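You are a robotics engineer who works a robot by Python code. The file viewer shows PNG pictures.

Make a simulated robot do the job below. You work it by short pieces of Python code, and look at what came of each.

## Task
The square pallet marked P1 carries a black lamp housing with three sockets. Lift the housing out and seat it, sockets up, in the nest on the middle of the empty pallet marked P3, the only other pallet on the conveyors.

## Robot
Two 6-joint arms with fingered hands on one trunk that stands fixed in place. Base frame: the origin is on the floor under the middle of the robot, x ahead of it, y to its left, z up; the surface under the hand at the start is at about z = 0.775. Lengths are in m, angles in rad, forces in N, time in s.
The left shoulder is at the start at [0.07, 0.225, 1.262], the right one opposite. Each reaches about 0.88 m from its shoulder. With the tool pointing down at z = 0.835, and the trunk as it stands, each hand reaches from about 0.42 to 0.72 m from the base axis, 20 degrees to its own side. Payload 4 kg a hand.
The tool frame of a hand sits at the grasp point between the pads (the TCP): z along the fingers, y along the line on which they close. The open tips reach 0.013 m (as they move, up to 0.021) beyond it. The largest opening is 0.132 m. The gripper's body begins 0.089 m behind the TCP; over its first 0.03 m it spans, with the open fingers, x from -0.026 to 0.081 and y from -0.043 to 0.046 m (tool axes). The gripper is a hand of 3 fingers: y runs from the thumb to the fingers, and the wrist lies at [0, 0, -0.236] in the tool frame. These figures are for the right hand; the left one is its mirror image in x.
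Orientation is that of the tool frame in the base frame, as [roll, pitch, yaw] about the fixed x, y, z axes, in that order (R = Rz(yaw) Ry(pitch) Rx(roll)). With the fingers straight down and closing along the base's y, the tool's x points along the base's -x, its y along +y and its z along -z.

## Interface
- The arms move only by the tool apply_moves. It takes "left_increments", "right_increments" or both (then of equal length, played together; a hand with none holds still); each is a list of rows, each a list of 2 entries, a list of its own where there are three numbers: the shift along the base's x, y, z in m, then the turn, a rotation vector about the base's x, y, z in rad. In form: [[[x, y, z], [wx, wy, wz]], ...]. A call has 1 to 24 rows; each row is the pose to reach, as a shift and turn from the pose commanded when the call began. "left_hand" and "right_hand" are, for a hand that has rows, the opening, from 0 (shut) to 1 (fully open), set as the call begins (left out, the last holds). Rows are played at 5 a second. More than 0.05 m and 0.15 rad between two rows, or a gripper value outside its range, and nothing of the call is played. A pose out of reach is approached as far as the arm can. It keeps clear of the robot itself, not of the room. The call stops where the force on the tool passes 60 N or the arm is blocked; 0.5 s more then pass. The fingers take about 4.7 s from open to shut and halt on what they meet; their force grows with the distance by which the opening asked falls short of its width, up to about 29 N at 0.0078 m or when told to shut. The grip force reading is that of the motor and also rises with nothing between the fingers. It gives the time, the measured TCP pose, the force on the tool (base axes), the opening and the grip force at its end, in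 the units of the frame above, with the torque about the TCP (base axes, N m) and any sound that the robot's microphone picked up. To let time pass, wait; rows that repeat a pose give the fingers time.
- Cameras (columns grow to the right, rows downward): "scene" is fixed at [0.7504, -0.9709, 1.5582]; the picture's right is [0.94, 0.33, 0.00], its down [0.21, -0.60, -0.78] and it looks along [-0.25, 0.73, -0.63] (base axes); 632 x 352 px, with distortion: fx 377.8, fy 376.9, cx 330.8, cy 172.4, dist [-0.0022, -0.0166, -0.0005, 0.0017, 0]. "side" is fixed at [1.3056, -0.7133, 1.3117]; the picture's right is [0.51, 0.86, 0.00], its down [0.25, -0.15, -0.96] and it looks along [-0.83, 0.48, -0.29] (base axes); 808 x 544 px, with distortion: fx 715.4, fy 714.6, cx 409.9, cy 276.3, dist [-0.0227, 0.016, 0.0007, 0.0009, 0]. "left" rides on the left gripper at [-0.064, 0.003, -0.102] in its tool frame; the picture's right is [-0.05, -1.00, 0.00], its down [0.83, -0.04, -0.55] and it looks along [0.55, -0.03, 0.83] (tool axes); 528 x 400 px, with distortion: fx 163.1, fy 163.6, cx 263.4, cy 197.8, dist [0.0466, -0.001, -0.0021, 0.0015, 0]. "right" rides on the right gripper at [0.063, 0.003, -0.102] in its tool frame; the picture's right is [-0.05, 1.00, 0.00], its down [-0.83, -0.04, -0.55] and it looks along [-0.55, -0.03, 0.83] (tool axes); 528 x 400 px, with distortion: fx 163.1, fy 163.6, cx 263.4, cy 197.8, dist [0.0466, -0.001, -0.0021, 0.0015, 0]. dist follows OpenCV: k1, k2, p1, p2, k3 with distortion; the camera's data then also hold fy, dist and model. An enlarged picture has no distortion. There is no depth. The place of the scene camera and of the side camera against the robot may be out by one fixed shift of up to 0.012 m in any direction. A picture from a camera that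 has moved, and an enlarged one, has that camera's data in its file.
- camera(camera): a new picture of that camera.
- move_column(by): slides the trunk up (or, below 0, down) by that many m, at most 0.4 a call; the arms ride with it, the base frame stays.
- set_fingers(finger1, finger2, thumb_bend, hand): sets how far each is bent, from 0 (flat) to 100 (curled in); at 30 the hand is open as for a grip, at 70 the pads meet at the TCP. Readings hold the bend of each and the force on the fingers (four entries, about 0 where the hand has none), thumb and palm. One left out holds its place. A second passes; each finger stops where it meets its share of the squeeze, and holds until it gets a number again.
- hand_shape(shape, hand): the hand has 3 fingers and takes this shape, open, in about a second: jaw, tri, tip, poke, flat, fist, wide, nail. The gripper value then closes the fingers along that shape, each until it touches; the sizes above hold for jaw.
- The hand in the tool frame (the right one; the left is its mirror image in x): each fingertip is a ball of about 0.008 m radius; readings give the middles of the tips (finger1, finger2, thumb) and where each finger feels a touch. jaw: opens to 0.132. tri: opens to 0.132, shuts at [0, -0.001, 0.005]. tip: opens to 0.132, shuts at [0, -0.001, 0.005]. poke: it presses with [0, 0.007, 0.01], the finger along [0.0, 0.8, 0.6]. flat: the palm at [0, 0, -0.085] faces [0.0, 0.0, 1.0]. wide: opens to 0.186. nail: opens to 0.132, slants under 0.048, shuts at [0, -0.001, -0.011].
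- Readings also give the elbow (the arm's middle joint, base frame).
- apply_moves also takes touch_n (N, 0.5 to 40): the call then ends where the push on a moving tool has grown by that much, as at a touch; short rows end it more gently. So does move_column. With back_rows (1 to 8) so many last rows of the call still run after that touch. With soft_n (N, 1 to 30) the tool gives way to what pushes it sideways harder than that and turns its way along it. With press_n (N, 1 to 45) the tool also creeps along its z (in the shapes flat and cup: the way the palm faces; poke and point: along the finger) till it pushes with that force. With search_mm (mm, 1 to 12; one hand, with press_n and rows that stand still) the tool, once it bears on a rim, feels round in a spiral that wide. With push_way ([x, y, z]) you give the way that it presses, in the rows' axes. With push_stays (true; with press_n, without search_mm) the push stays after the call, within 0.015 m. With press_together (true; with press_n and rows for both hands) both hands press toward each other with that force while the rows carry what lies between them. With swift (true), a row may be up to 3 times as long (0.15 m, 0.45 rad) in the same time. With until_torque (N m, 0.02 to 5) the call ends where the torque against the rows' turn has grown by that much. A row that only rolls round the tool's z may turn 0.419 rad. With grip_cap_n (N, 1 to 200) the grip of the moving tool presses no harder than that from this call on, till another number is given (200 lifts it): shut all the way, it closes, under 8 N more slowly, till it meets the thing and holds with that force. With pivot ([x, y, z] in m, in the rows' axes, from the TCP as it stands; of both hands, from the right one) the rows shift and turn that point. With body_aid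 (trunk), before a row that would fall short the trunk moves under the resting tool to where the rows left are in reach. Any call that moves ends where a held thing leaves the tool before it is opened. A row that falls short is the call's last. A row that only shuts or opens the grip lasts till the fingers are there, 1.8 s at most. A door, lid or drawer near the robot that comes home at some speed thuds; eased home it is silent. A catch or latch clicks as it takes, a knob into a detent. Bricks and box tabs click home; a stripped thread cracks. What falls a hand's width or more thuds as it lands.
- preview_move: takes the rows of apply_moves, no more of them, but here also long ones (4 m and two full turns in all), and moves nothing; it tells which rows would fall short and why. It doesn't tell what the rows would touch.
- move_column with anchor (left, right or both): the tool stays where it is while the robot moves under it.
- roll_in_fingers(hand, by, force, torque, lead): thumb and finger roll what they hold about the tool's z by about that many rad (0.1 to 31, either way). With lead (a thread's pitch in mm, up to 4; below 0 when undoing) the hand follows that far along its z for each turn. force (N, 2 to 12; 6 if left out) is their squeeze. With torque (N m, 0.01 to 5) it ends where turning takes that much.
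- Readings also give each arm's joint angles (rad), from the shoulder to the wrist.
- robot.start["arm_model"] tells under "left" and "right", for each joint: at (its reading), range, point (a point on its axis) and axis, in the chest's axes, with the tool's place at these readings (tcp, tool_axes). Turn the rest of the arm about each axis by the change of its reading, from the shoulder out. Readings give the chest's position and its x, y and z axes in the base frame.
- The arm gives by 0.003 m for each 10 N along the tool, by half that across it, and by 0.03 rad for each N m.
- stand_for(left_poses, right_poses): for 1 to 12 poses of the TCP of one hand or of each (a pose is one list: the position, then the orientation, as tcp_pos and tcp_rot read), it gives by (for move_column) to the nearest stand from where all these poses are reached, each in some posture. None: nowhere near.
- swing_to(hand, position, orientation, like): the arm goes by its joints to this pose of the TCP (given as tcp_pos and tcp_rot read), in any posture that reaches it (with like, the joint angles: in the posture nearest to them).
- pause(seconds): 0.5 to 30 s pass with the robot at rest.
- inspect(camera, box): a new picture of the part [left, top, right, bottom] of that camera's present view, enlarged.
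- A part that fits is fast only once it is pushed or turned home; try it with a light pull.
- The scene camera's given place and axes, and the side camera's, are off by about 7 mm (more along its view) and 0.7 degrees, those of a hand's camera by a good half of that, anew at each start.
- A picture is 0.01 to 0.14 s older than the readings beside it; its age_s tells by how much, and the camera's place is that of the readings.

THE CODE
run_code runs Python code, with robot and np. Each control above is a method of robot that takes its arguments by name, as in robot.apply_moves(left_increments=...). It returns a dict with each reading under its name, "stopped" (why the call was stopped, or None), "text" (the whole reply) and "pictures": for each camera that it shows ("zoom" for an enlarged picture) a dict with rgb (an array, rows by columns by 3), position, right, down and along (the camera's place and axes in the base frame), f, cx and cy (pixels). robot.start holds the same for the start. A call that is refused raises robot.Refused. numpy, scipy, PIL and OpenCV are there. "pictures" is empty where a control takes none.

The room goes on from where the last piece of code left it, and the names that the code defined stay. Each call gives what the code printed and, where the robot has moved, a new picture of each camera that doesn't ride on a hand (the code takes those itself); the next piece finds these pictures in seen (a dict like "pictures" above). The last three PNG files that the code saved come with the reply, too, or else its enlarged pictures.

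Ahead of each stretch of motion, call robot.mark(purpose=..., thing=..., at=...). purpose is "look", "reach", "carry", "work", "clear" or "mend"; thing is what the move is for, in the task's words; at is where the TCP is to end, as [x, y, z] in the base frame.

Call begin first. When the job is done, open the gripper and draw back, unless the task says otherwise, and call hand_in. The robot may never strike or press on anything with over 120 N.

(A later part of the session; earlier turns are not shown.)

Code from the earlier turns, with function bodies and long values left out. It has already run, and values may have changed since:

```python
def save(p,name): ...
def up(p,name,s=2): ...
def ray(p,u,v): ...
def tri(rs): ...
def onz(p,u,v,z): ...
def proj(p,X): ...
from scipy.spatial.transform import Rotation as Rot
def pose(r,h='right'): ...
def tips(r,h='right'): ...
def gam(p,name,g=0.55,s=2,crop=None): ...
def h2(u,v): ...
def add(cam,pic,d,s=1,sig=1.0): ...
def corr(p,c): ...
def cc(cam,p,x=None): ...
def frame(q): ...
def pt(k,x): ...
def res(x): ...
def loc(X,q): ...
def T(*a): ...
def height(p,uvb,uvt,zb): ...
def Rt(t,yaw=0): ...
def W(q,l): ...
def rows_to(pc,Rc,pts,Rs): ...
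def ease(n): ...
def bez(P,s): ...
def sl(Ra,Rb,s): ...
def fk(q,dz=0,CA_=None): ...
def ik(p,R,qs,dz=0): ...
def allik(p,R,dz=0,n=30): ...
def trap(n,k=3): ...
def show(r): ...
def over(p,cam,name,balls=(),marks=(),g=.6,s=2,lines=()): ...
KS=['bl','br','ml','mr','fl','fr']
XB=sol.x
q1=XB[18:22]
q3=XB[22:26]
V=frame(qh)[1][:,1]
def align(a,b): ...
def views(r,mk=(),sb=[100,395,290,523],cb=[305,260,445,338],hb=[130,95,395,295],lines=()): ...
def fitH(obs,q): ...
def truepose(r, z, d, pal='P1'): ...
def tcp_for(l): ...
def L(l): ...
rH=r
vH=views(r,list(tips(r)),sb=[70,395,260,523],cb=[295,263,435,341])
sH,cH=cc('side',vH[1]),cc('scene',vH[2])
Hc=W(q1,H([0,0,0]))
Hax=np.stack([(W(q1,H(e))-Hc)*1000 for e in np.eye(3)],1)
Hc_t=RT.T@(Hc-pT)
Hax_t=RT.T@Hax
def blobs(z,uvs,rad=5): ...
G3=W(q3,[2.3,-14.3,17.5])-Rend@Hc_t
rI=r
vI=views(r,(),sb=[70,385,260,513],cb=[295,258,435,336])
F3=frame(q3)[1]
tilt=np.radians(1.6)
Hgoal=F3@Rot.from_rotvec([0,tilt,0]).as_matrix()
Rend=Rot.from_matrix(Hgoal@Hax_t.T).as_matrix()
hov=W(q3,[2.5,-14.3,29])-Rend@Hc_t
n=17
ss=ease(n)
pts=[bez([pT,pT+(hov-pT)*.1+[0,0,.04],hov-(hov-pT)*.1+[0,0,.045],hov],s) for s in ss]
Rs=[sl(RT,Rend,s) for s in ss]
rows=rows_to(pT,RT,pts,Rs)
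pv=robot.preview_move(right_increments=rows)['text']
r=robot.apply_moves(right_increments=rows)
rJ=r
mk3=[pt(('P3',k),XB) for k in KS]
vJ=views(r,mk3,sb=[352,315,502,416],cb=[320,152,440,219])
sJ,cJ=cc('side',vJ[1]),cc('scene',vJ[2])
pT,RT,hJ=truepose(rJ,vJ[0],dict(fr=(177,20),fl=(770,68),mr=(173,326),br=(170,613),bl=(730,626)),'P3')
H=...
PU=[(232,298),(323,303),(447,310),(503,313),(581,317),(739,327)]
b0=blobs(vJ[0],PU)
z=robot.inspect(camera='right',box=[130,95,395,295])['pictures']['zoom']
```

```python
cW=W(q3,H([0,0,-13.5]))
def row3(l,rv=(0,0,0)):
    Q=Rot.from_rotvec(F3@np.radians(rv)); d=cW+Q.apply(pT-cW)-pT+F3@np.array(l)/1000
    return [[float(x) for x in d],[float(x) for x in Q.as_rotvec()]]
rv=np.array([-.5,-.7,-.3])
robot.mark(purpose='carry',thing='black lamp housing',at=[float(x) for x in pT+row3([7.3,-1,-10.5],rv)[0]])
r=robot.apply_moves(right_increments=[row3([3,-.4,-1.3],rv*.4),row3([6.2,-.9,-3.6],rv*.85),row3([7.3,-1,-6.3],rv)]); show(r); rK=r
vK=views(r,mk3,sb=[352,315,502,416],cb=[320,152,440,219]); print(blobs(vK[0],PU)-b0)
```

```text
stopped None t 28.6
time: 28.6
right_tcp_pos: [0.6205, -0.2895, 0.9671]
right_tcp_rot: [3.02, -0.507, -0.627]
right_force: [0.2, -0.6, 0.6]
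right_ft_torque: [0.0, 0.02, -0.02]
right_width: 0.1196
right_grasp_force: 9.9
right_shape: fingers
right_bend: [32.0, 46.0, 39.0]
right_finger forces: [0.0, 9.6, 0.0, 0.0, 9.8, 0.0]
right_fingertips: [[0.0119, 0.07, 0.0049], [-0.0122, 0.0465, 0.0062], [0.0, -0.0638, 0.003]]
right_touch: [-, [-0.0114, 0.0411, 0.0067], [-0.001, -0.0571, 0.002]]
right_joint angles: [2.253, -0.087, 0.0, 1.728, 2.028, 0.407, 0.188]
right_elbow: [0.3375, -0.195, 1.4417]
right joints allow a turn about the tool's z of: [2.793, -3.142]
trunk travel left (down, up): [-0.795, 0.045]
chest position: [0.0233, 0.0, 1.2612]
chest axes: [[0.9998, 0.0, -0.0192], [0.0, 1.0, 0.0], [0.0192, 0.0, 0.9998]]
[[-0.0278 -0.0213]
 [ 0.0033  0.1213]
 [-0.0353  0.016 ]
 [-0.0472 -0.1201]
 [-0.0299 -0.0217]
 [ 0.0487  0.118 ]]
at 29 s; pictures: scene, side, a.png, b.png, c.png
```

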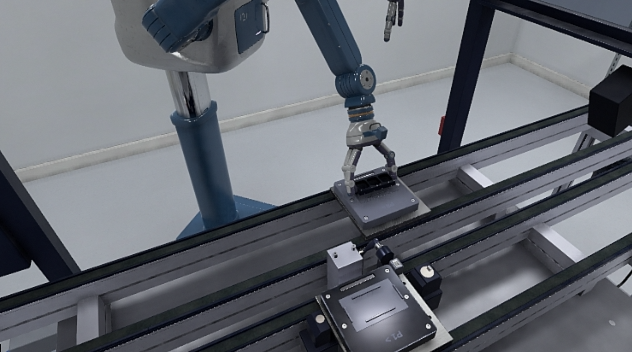

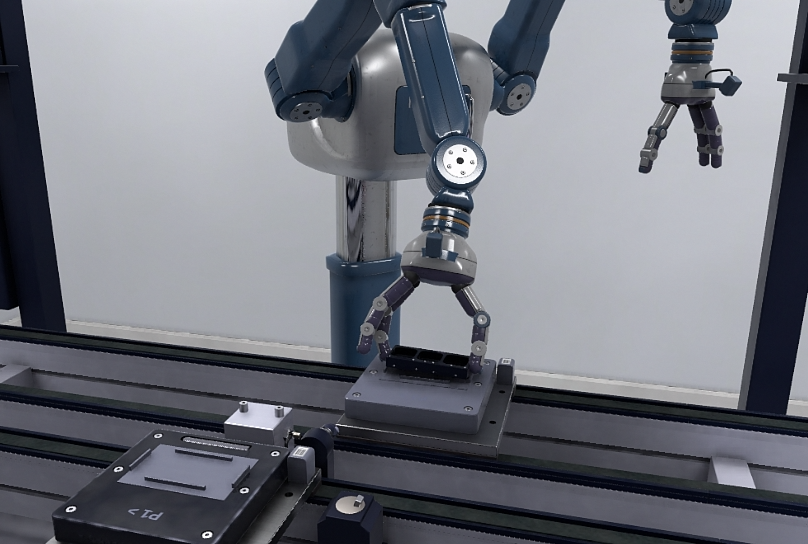

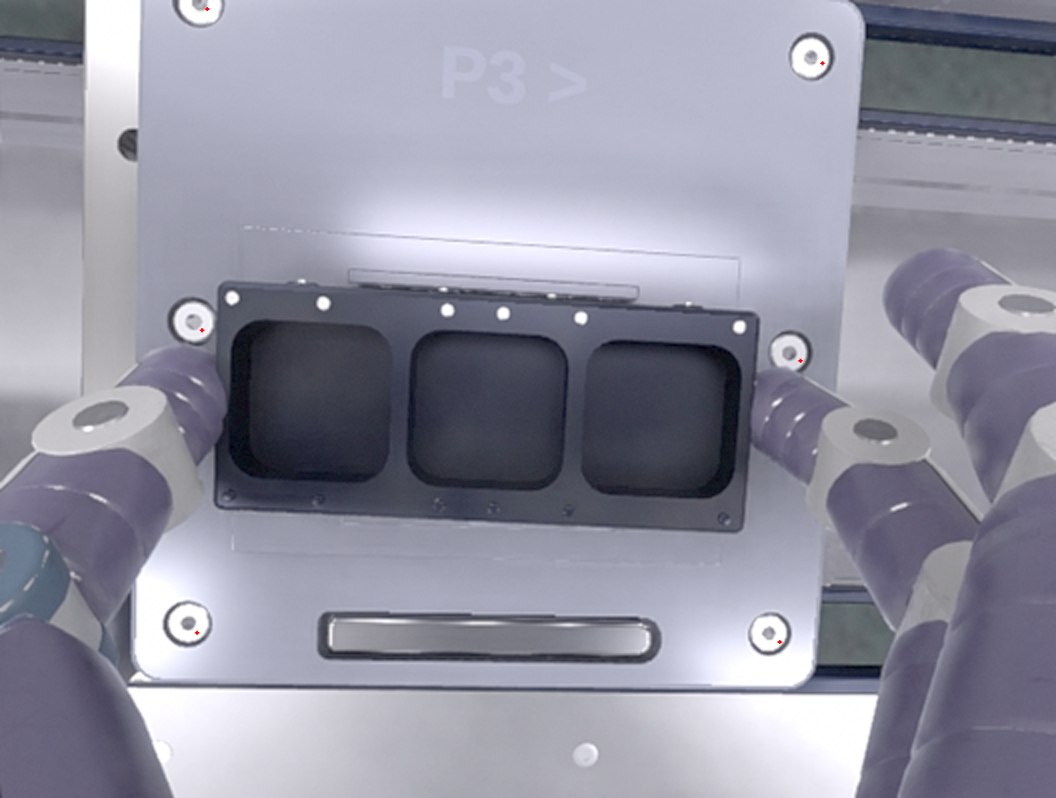

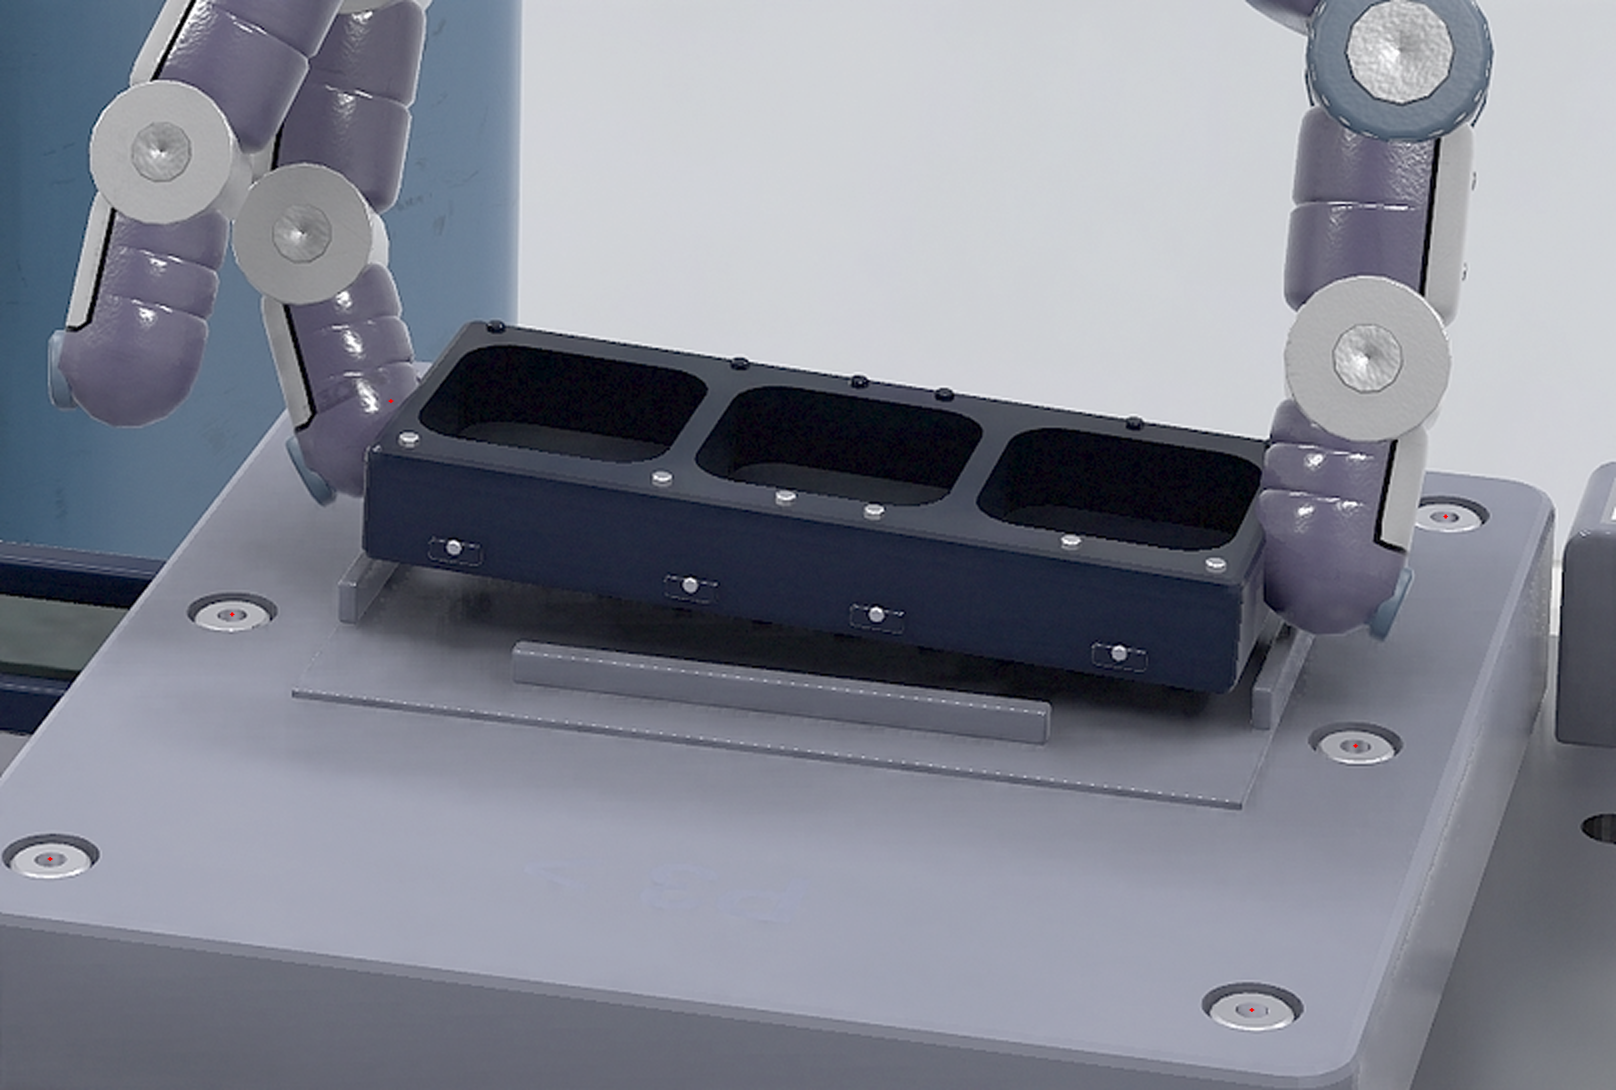

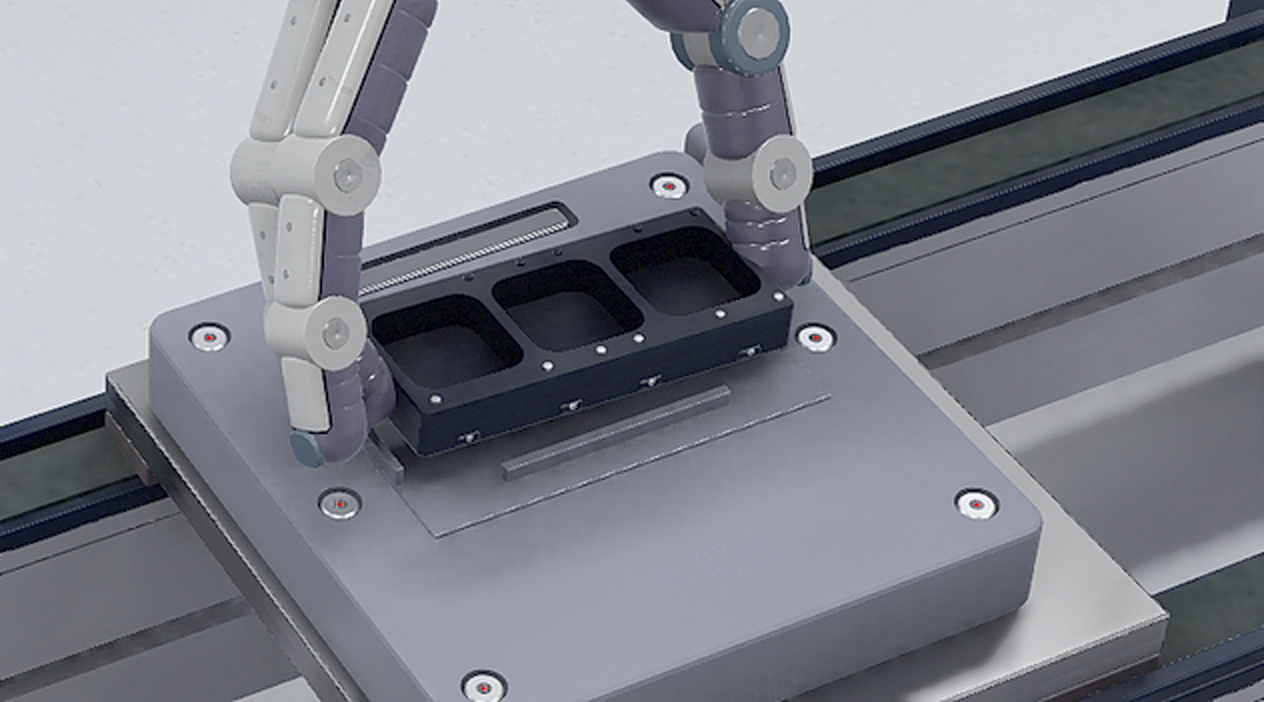

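```python
sK,cK=cc('side',vK[1]),cc('scene',vK[2])
pT,RT,hK=truepose(rK,vK[0],dict(fl=(811,57),ml=(789,352),mr=(193,321),br=(188,623),bl=(769,633)),'P3')
o=[(sK,dict(fl=(409,438),fr=(1216,564),bl=(496,326))),(cK,dict(fl=(436,399),fr=(779,296),br=(695,212)))]
H=fitH(o,q3)
H=fitH(o+[(hK,dict(fr=(232,298),fl=(739,327),br=(229,496),bl=(724,518)))],q3)
for l in ([0,0,-13.5],[49.15,0,-13.5],[-49.15,0,-13.5],[0,20.7,-13.5],[0,-20.7,-13.5]): print(l,H(l))
print([loc(t,q3) for t in np.array(rK['right_fingertips'])@RT.T+pT])
```

```text
pose corr [-0.0026 -0.0002  0.0009 -0.0026  0.0016  0.0007] 8.561272697834085
housing pins centre [  3.3503 -14.1594  23.0399] rot deg [1.0205 2.5909 0.2249] rms 0.1738967621711043
housing pins centre [  3.3234 -14.3705  22.9327] rot deg [1.0233 2.5994 0.218 ] rms 0.230863643044626
[0, 0, -13.5] [  2.1232 -14.2679   8.6219]
[49.15, 0, -13.5] [ 51.2223 -14.061    6.3947]
[-49.15, 0, -13.5] [-46.9758 -14.4747  10.8492]
[0, 20.7, -13.5] [2.0529 6.4287 8.9933]
[0, -20.7, -13.5] [  2.1936 -34.9644   8.2506]
[array([-75.0885,   9.2893,  35.8032]), array([-55.2155, -13.1333,  20.4072]), array([ 55.7409, -14.8145,  17.0863])]
at 29 s; pictures: none, as the robot has not moved
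```

```python
cW=W(q3,H([0,0,-13.5])); rv=np.array([1.0,1.6,.2])
r=robot.apply_moves(right_increments=[row3([0,0,-1.2],rv*.5),row3([0,0,-2.6],rv),row3([0,0,-3.8],rv),row3([0,0,-4.8],rv),row3([0,0,-5.8],rv)],touch_n=3); show(r); rL=r
vL=views(r,mk3,sb=[352,315,502,416],cb=[320,152,440,219]); print(blobs(vL[0],PU)-b0)
```

```text
stopped stopped in row 5 (right hand): the force on the tool changed by as much as was asked; the commanded pose now lies on the row's line, as far along as the tool got t 30.4
time: 30.4
right_tcp_pos: [0.6214, -0.2897, 0.961]
right_tcp_rot: [3.051, -0.495, -0.643]
right_force: [0.4, 0.5, 1.4]
right_ft_torque: [0.07, -0.05, 0.0]
right_width: 0.1197
right_grasp_force: 11.0
right_shape: fingers
right_bend: [32.0, 46.0, 39.0]
right_finger forces: [0.0, 9.9, 0.1, 0.0, 11.1, 0.0]
right_fingertips: [[0.0119, 0.07, 0.0049], [-0.0122, 0.0465, 0.0062], [0.0, -0.0638, 0.003]]
right_touch: [-, [-0.0103, 0.041, 0.0072], [-0.0012, -0.0584, 0.0025]]
right_joint angles: [2.248, -0.066, 0.0, 1.731, 2.004, 0.38, 0.208]
right_elbow: [0.3388, -0.2047, 1.4402]
right joints allow a turn about the tool's z of: [2.793, -3.142]
trunk travel left (down, up): [-0.795, 0.045]
chest position: [0.0233, 0.0002, 1.2612]
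chest axes: [[0.9998, 0.0, -0.0191], [0.0, 1.0, -0.0001], [0.0191, 0.0001, 0.9998]]
stopped in row 5 (right hand): the force on the tool changed by as much as was asked; the commanded pose now lies on the row's line, as far along as the tool got
[[-0.2949  0.1042]
 [-0.2234 -0.0493]
 [-0.2022  0.033 ]
 [-0.2732  0.1473]
 [-0.082   0.035 ]
 [-0.1781  0.1062]]
at 30 s; pictures: scene, side, a.png, b.png, c.png
```

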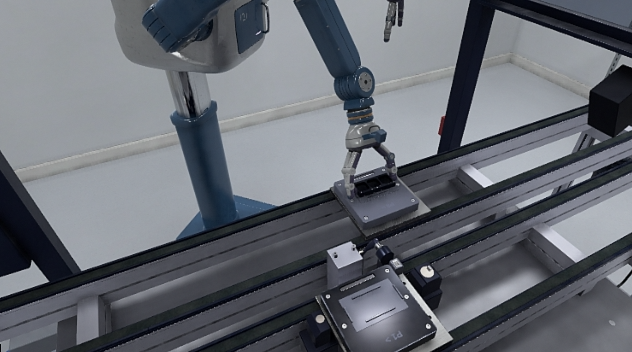

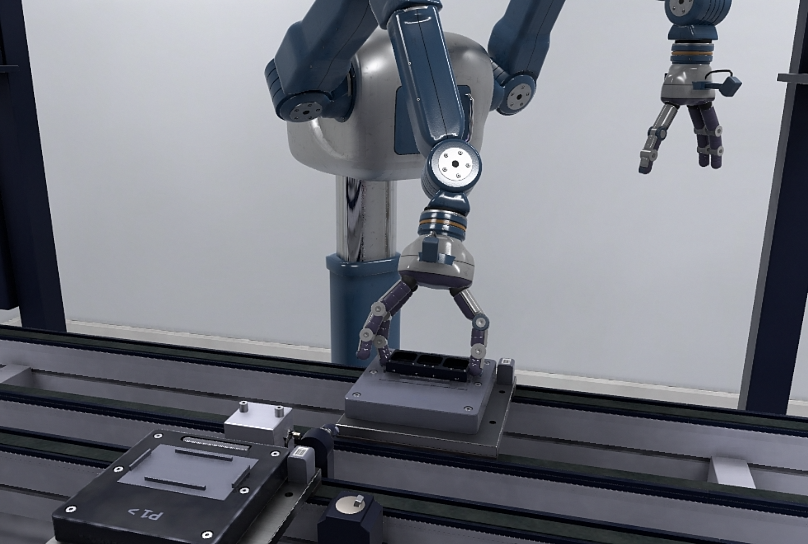

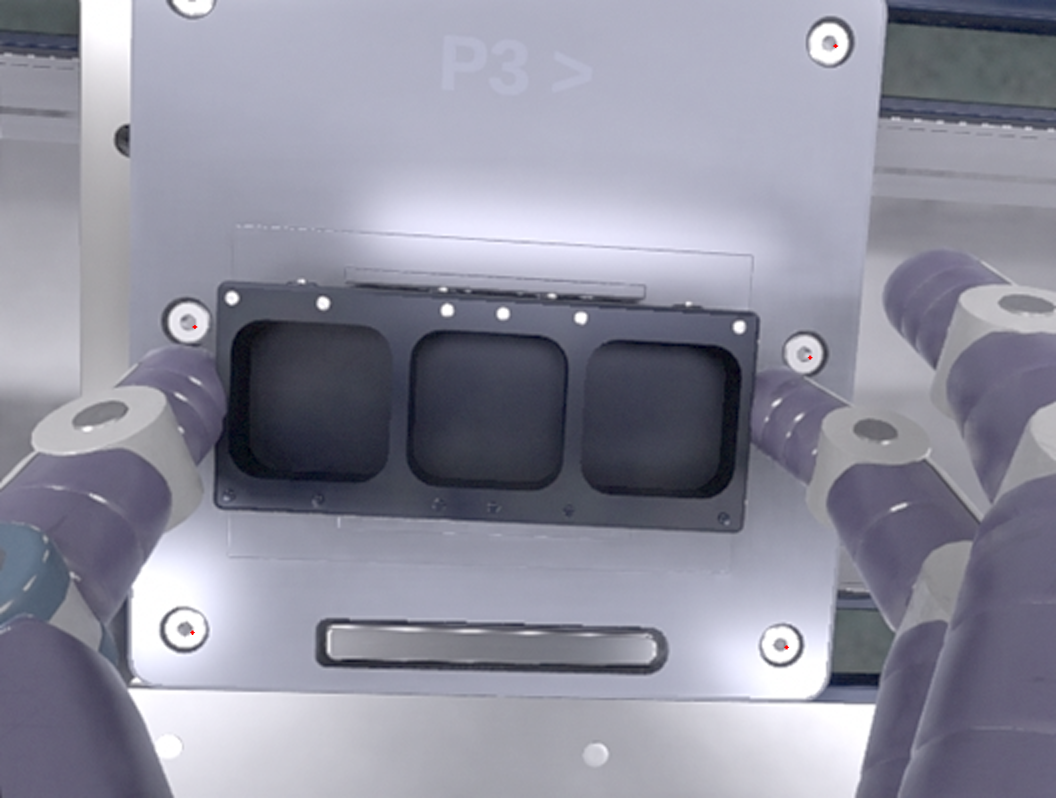

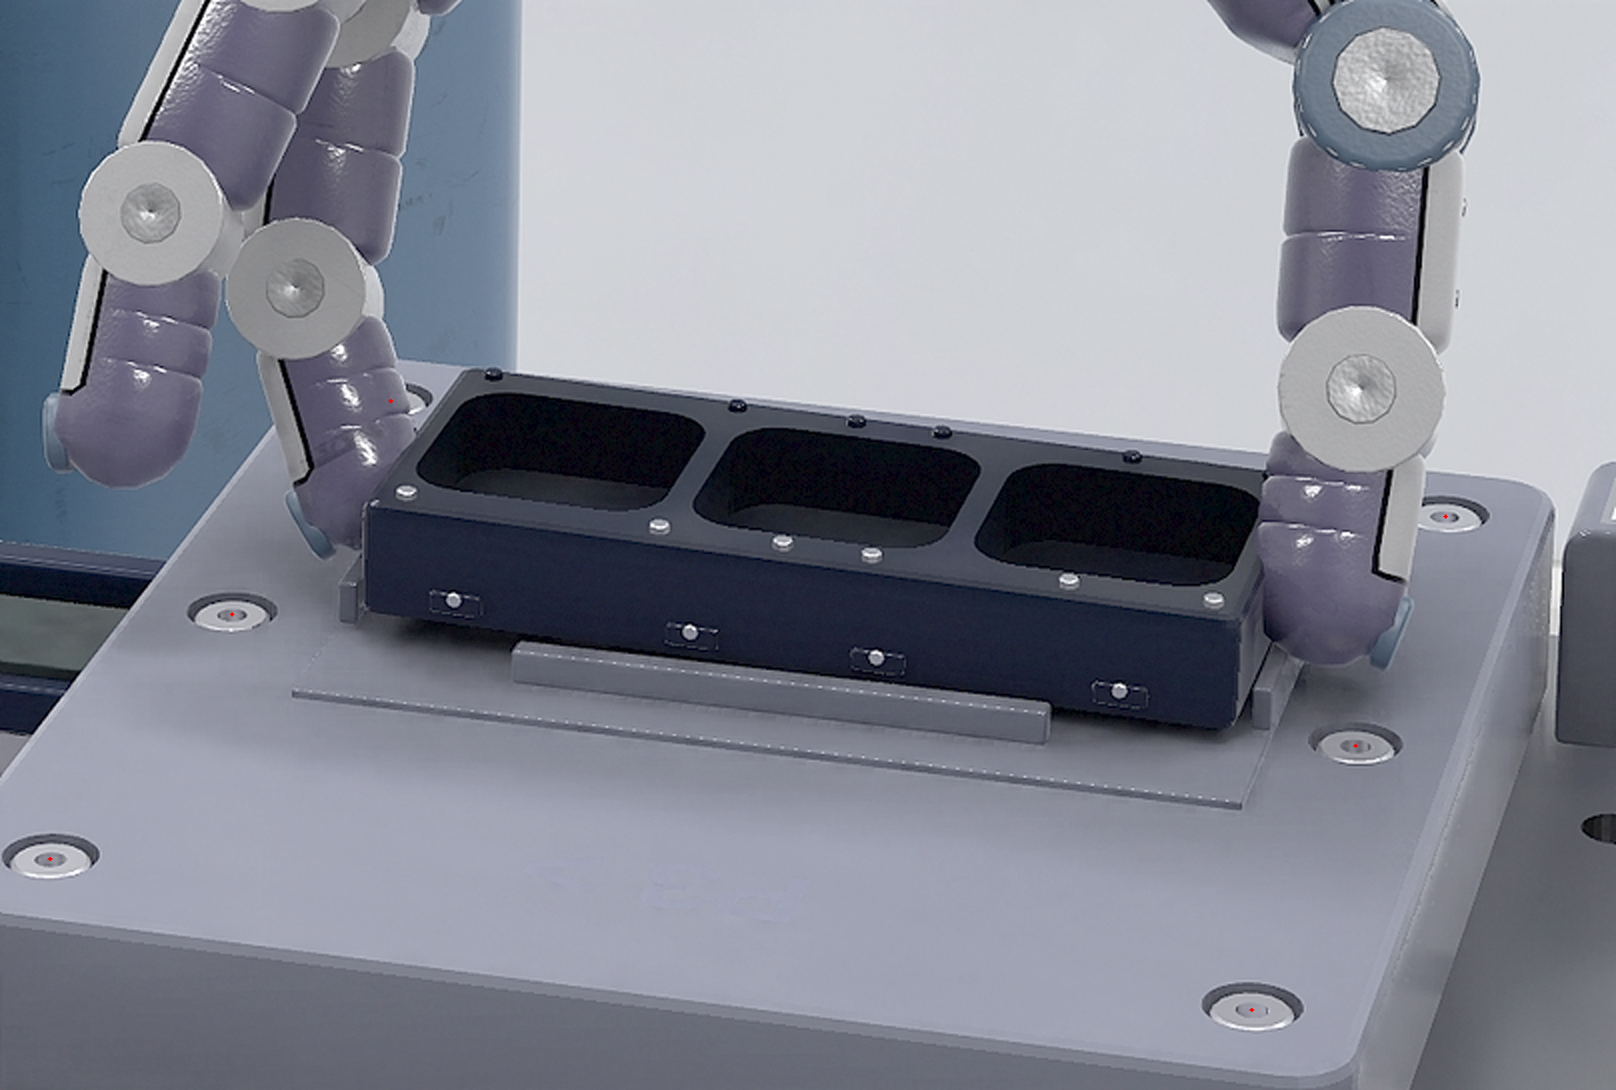

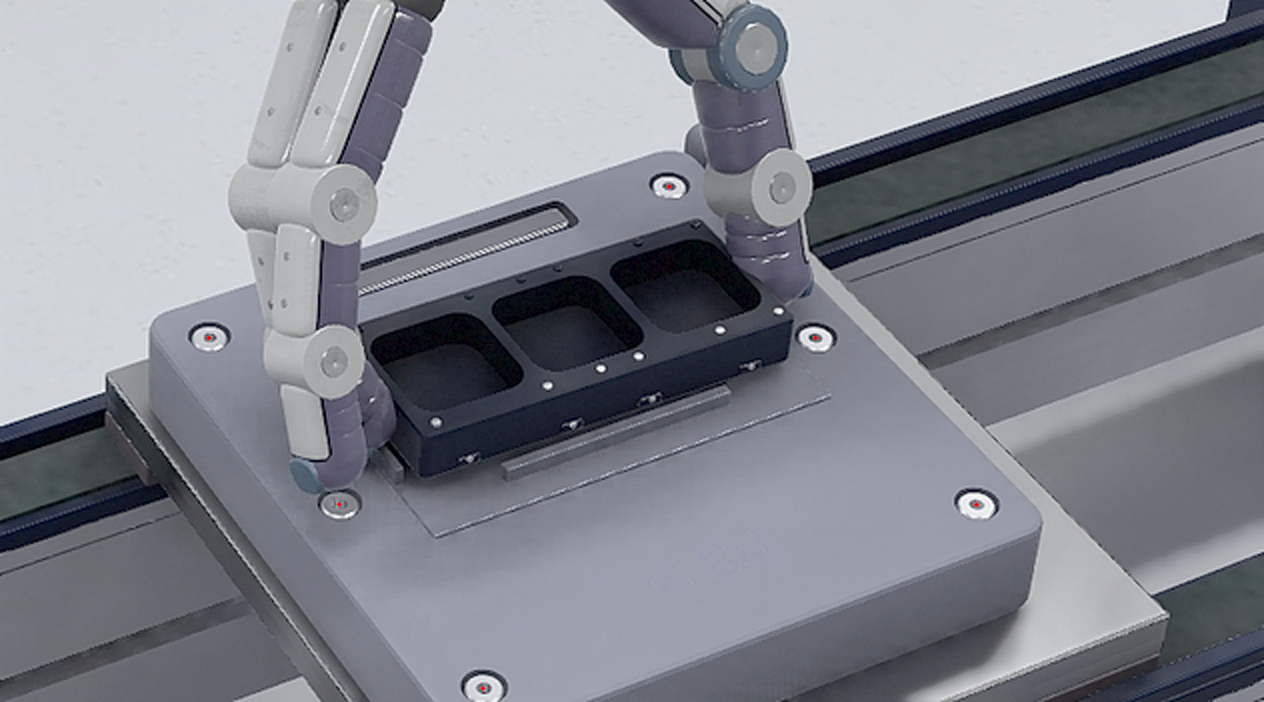

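```python
H=fitH([(cc('side',vL[1]),dict(fl=(406,491),fr=(1213,599),bl=(493,373))),(cc('scene',vL[2]),dict(fl=(436,422),fr=(778,311),br=(696,225)))],q3)
for l in ([49.15,0,-13.5],[-49.15,0,-13.5]): print(l,H(l))
robot.mark(purpose='clear',thing='black lamp housing',at=[float(x) for x in np.array(rL['right_tcp_pos'])+[0,0,.13]-V*.04])
r=robot.set_fingers(hand='right',finger2=40,thumb_bend=31); show(r); rM=r
print([loc(t,q3) for t in tips(r)])
vM=views(r,mk3,sb=[352,315,502,416],cb=[320,152,440,219])
```

```text
housing pins centre [  3.2471 -13.3855  18.3481] rot deg [0.1864 1.1708 0.2554] rms 0.11476241719531376
[49.15, 0, -13.5] [ 51.5438 -13.2712   3.008 ]
[-49.15, 0, -13.5] [-46.7347 -13.7127   5.0159]
stopped None t 31.7
time: 31.7
right_tcp_pos: [0.6209, -0.2897, 0.9608]
right_tcp_rot: [3.056, -0.494, -0.647]
right_force: [0.1, 0.5, 0.4]
right_mean force: [0.89, 1.5, 3.11]
right_ft_torque: [0.02, 0.02, 0.01]
right_width: 0.1243
right_grasp_force: 0.0
right_shape: fingers
right_bend: [32.0, 40.0, 34.0]
right_finger forces: [0.0, 0.1, 0.1, 0.0, 0.0, 0.0]
right_fingertips: [[0.0119, 0.07, 0.0049], [-0.0112, 0.0565, 0.007], [-0.0006, -0.0683, 0.0047]]
right_joint angles: [2.25, -0.065, 0.0, 1.735, 1.998, 0.377, 0.211]
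right_elbow: [0.3396, -0.2044, 1.4389]
trunk travel left (down, up): [-0.795, 0.045]
chest position: [0.0231, 0.0, 1.2612]
chest axes: [[0.9998, 0.0, -0.019], [0.0, 1.0, 0.0], [0.019, 0.0, 0.9998]]
[array([-73.3055,  11.2786,  26.032 ]), array([-62.6995,  -9.1428,  12.2208]), array([ 62.4953, -12.8074,   9.8711])]
at 32 s; pictures: scene, side, a.png, b.png, c.png
```

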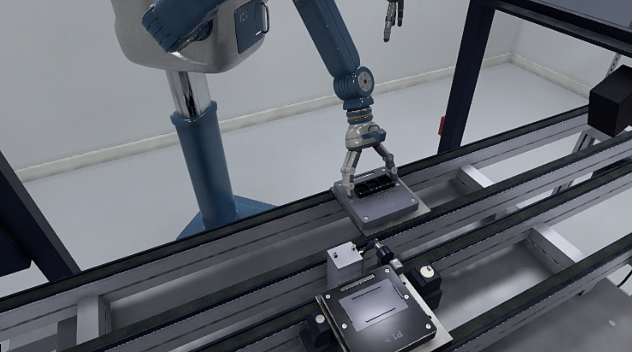

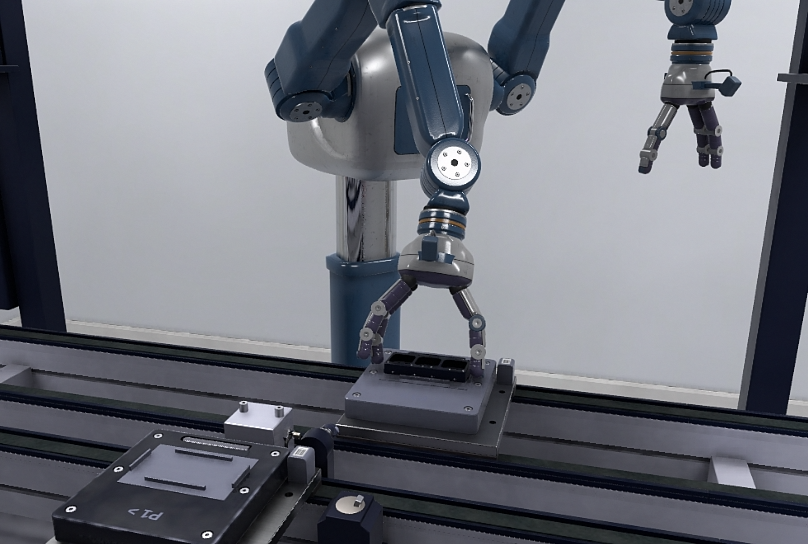

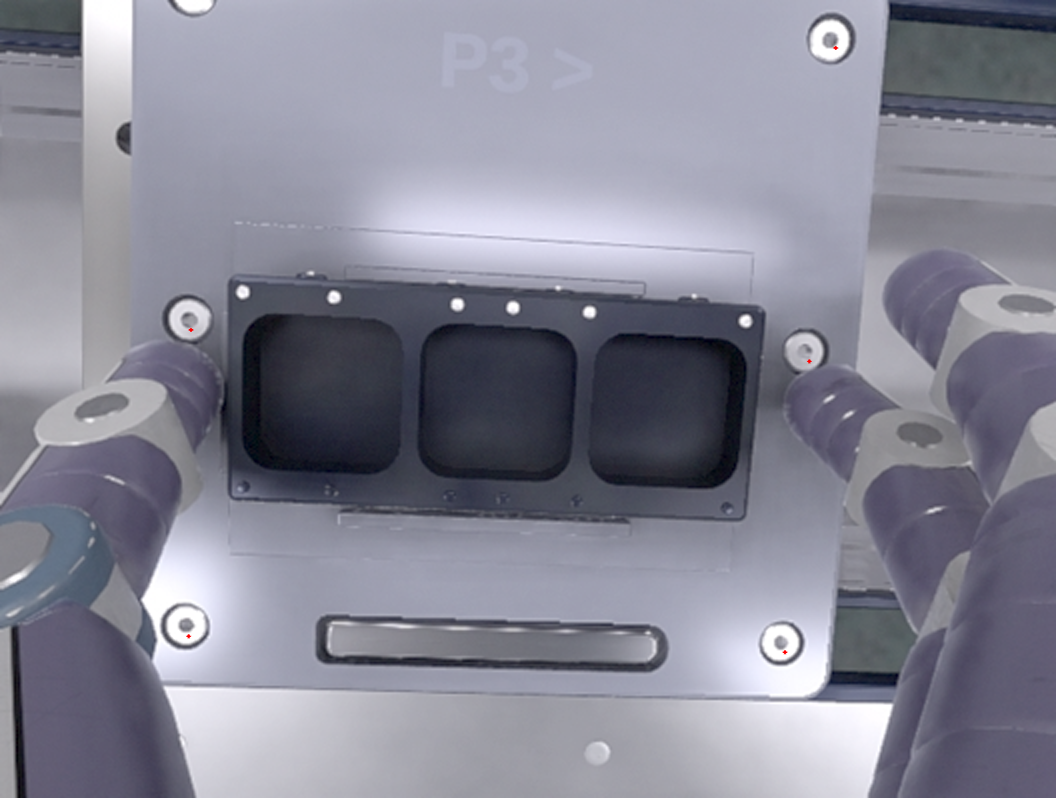

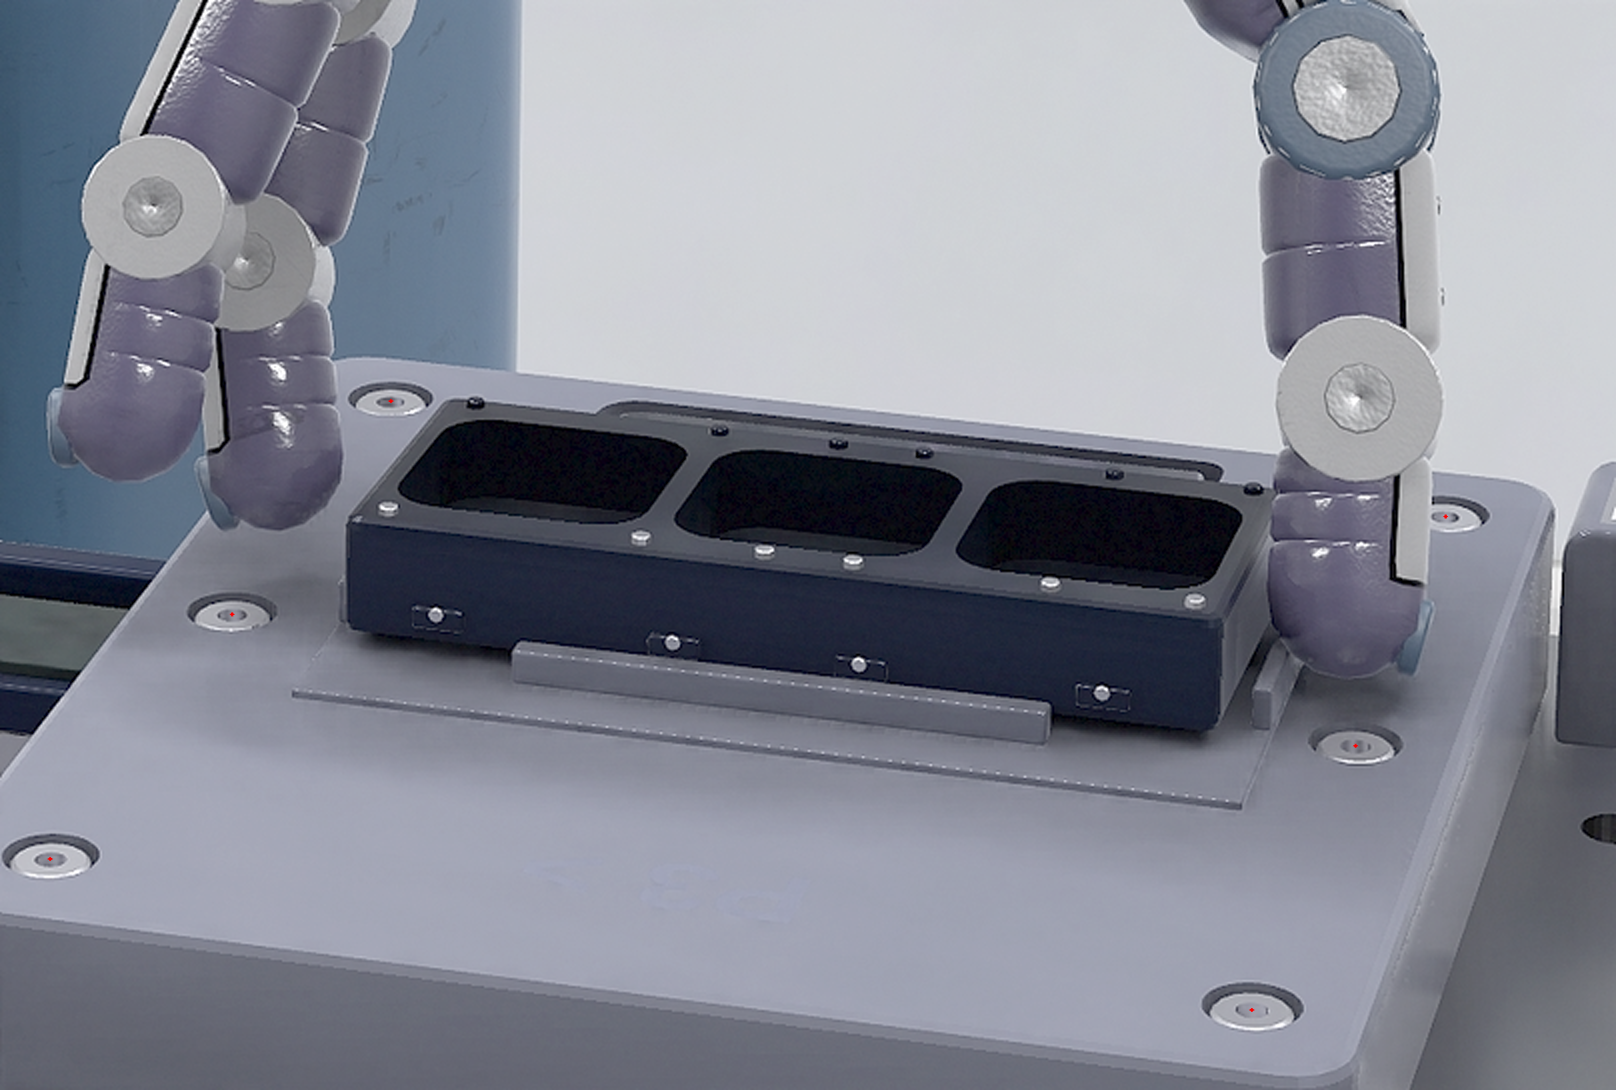

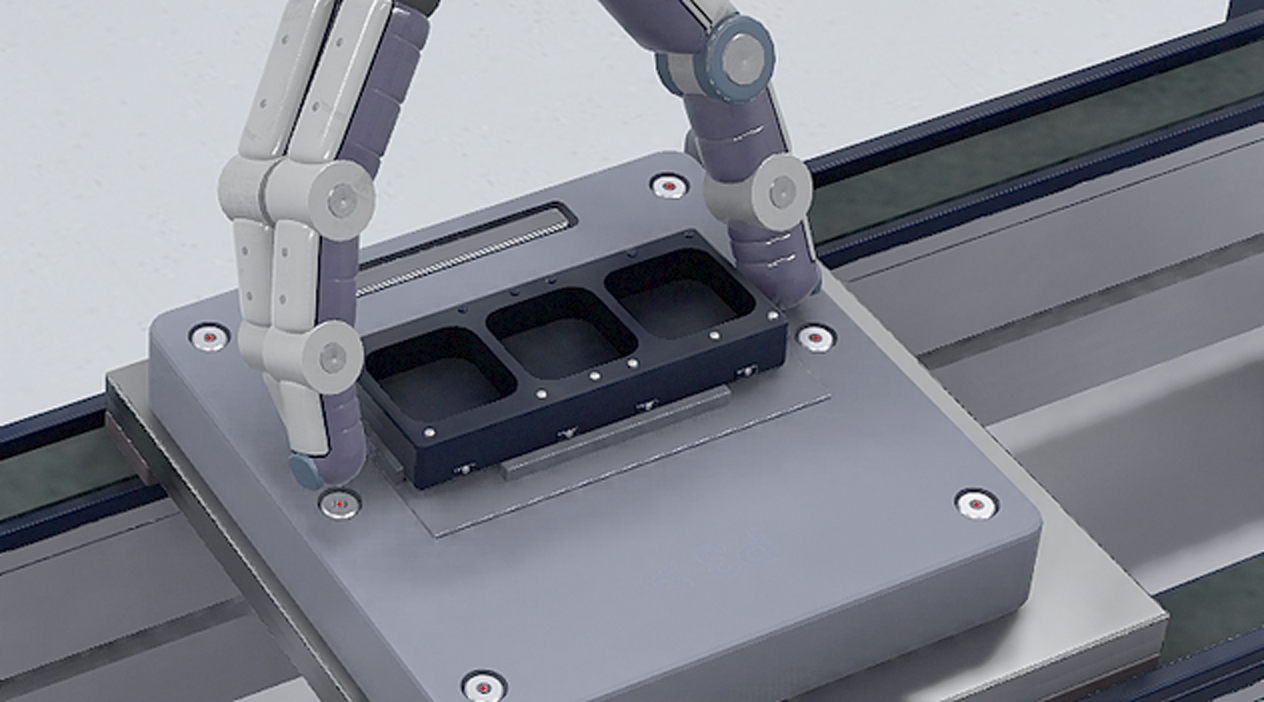

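```python
pT,RT,hM=truepose(rM,vM[0],dict(fl=(830,39),ml=(806,351),mr=(188,319),br=(186,625),bl=(781,642)),'P3')
o=[(cc('side',vM[1]),dict(fl=(388,508),fr=(1195,600),bl=(475,402),br=(1254,488))),(cc('scene',vM[2]),dict(fl=(429,432),fr=(772,315),br=(690,235)))]
H=fitH(o,q3)
H=fitH(o+[(hM,dict(fr=(243,292),fl=(745,321),br=(243,486),bl=(727,508)))],q3)
for l in ([0,0,-13.5],[49.15,20.7,-13.5],[-49.15,20.7,-13.5],[49.15,-20.7,-13.5],[-49.15,-20.7,-13.5]): print(l,H(l))
print([loc(t,q3) for t in np.array(rM['right_fingertips'])@RT.T+pT])
z=robot.inspect(camera='right',box=[200,145,310,228])['pictures']['zoom']; gam(z,'a.png',.7)
```

```text
pose corr [-0.002   0.0009  0.0006 -0.0015 -0.001   0.0001] 7.092308215230439
housing pins centre [  1.3304 -12.8684  16.4707] rot deg [ 2.7672 -0.0051  0.2355] rms 0.24554293553591883
housing pins centre [  1.3211 -13.0095  16.4062] rot deg [ 2.7478 -0.0146  0.2658] rms 0.24882300508630983
[0, 0, -13.5] [  0.7738 -12.4739   2.0653]
[49.15, 20.7, -13.5] [49.8272  8.4297  3.0756]
[-49.15, 20.7, -13.5] [-48.4718   7.9744   3.0396]
[49.15, -20.7, -13.5] [ 50.0194 -32.9223   1.091 ]
[-49.15, -20.7, -13.5] [-48.2795 -33.3775   1.0549]
[array([-74.0067,   9.2235,  26.6942]), array([-63.408 , -11.1745,  12.843 ]), array([ 61.7856, -14.8466,  10.4381])]
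at 32 s; pictures: a.png
```

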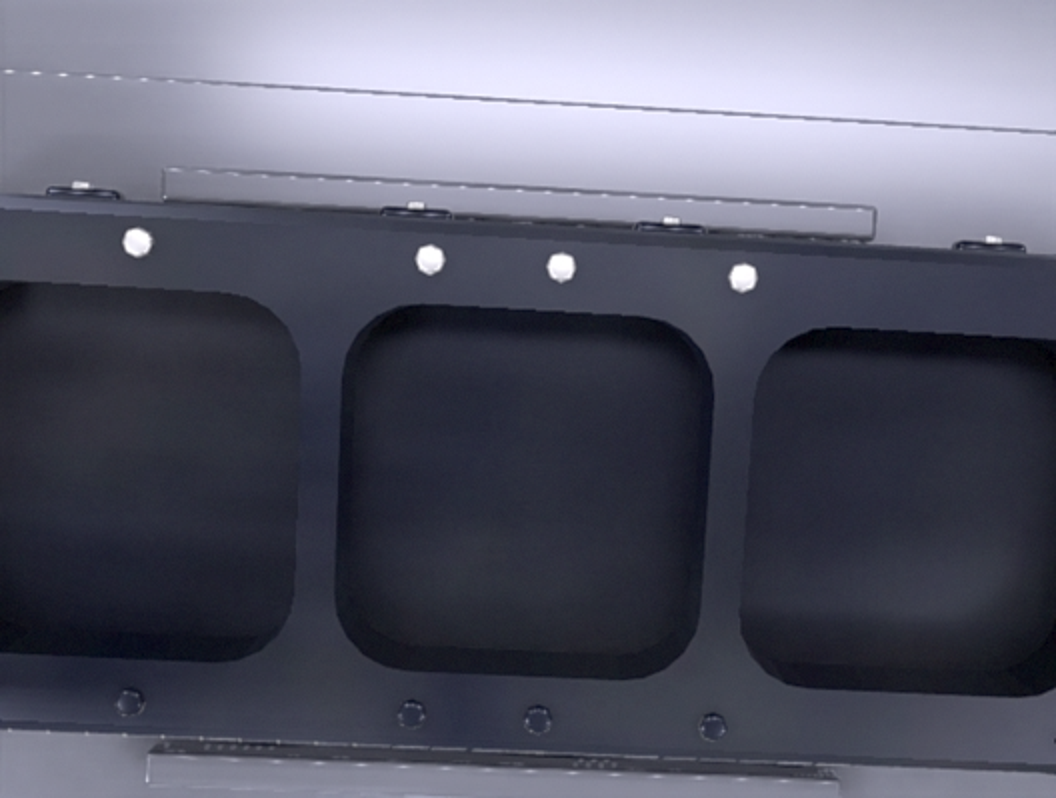

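```python
f2=np.array([-63.4,-11.5,12.8])
def L3(l): return [[float(x) for x in F3@np.array(l)/1000],[0,0,0]]
way=[[-63.4,-9,18],[-62,-1,27],[-50,11,33],[-30,19,32],[-11,22,26.5],[-1.5,21.5,20.5],[0.8,20,17]]
rows=[L3(np.array(l)-f2) for l in way]
pv=robot.preview_move(right_increments=rows)['text']; print(pv); assert 'every row is in reach' in pv
robot.mark(purpose='work',thing='black lamp housing',at=[float(x) for x in pT+L3(np.array([.8,14,17])-f2)[0]])
r=robot.apply_moves(right_increments=rows); show(r); rN=r
print([loc(t,q3) for t in tips(r)])
vN=views(r,list(tips(r)),sb=[352,315,502,416],cb=[320,152,440,219],hb=[190,120,455,320])
```

```text
every row is in reach
right fingertips at the last pose, as now bent (base frame): [[0.655, -0.328, 0.972], [0.647, -0.306, 0.958], [0.735, -0.214, 0.956]]
stopped None t 33.4
time: 33.4
right_tcp_pos: [0.6893, -0.2649, 0.9651]
right_tcp_rot: [3.054, -0.496, -0.647]
right_force: [0.7, 0.8, 0.3]
right_ft_torque: [0.0, -0.02, 0.0]
right_width: 0.1295
right_grasp_force: 0.0
right_shape: fingers
right_bend: [32.0, 40.0, 32.0]
right_finger forces: [0.1, 0.1, 0.0, 0.0, 0.0, 0.0]
right_fingertips: [[0.0119, 0.07, 0.0049], [-0.0112, 0.0576, 0.005], [0.0, -0.0723, 0.0041]]
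right_joint angles: [2.121, -0.106, 0.0, 1.403, 2.375, 0.506, -0.157]
right_elbow: [0.3612, -0.1922, 1.4065]
right joints allow a turn about the tool's z of: [3.142, -2.793]
trunk travel left (down, up): [-0.795, 0.045]
chest position: [0.0234, 0.0, 1.2612]
chest axes: [[0.9998, 0.0, -0.0192], [0.0, 1.0, 0.0], [0.0192, 0.0, 0.9998]]
[array([-7.4954, 42.2072, 30.4753]), array([ 2.0628, 20.9663, 18.4401]), array([132.3598,  18.1462,  14.5645])]
at 33 s; pictures: scene, side, a.png, b.png, c.png
```

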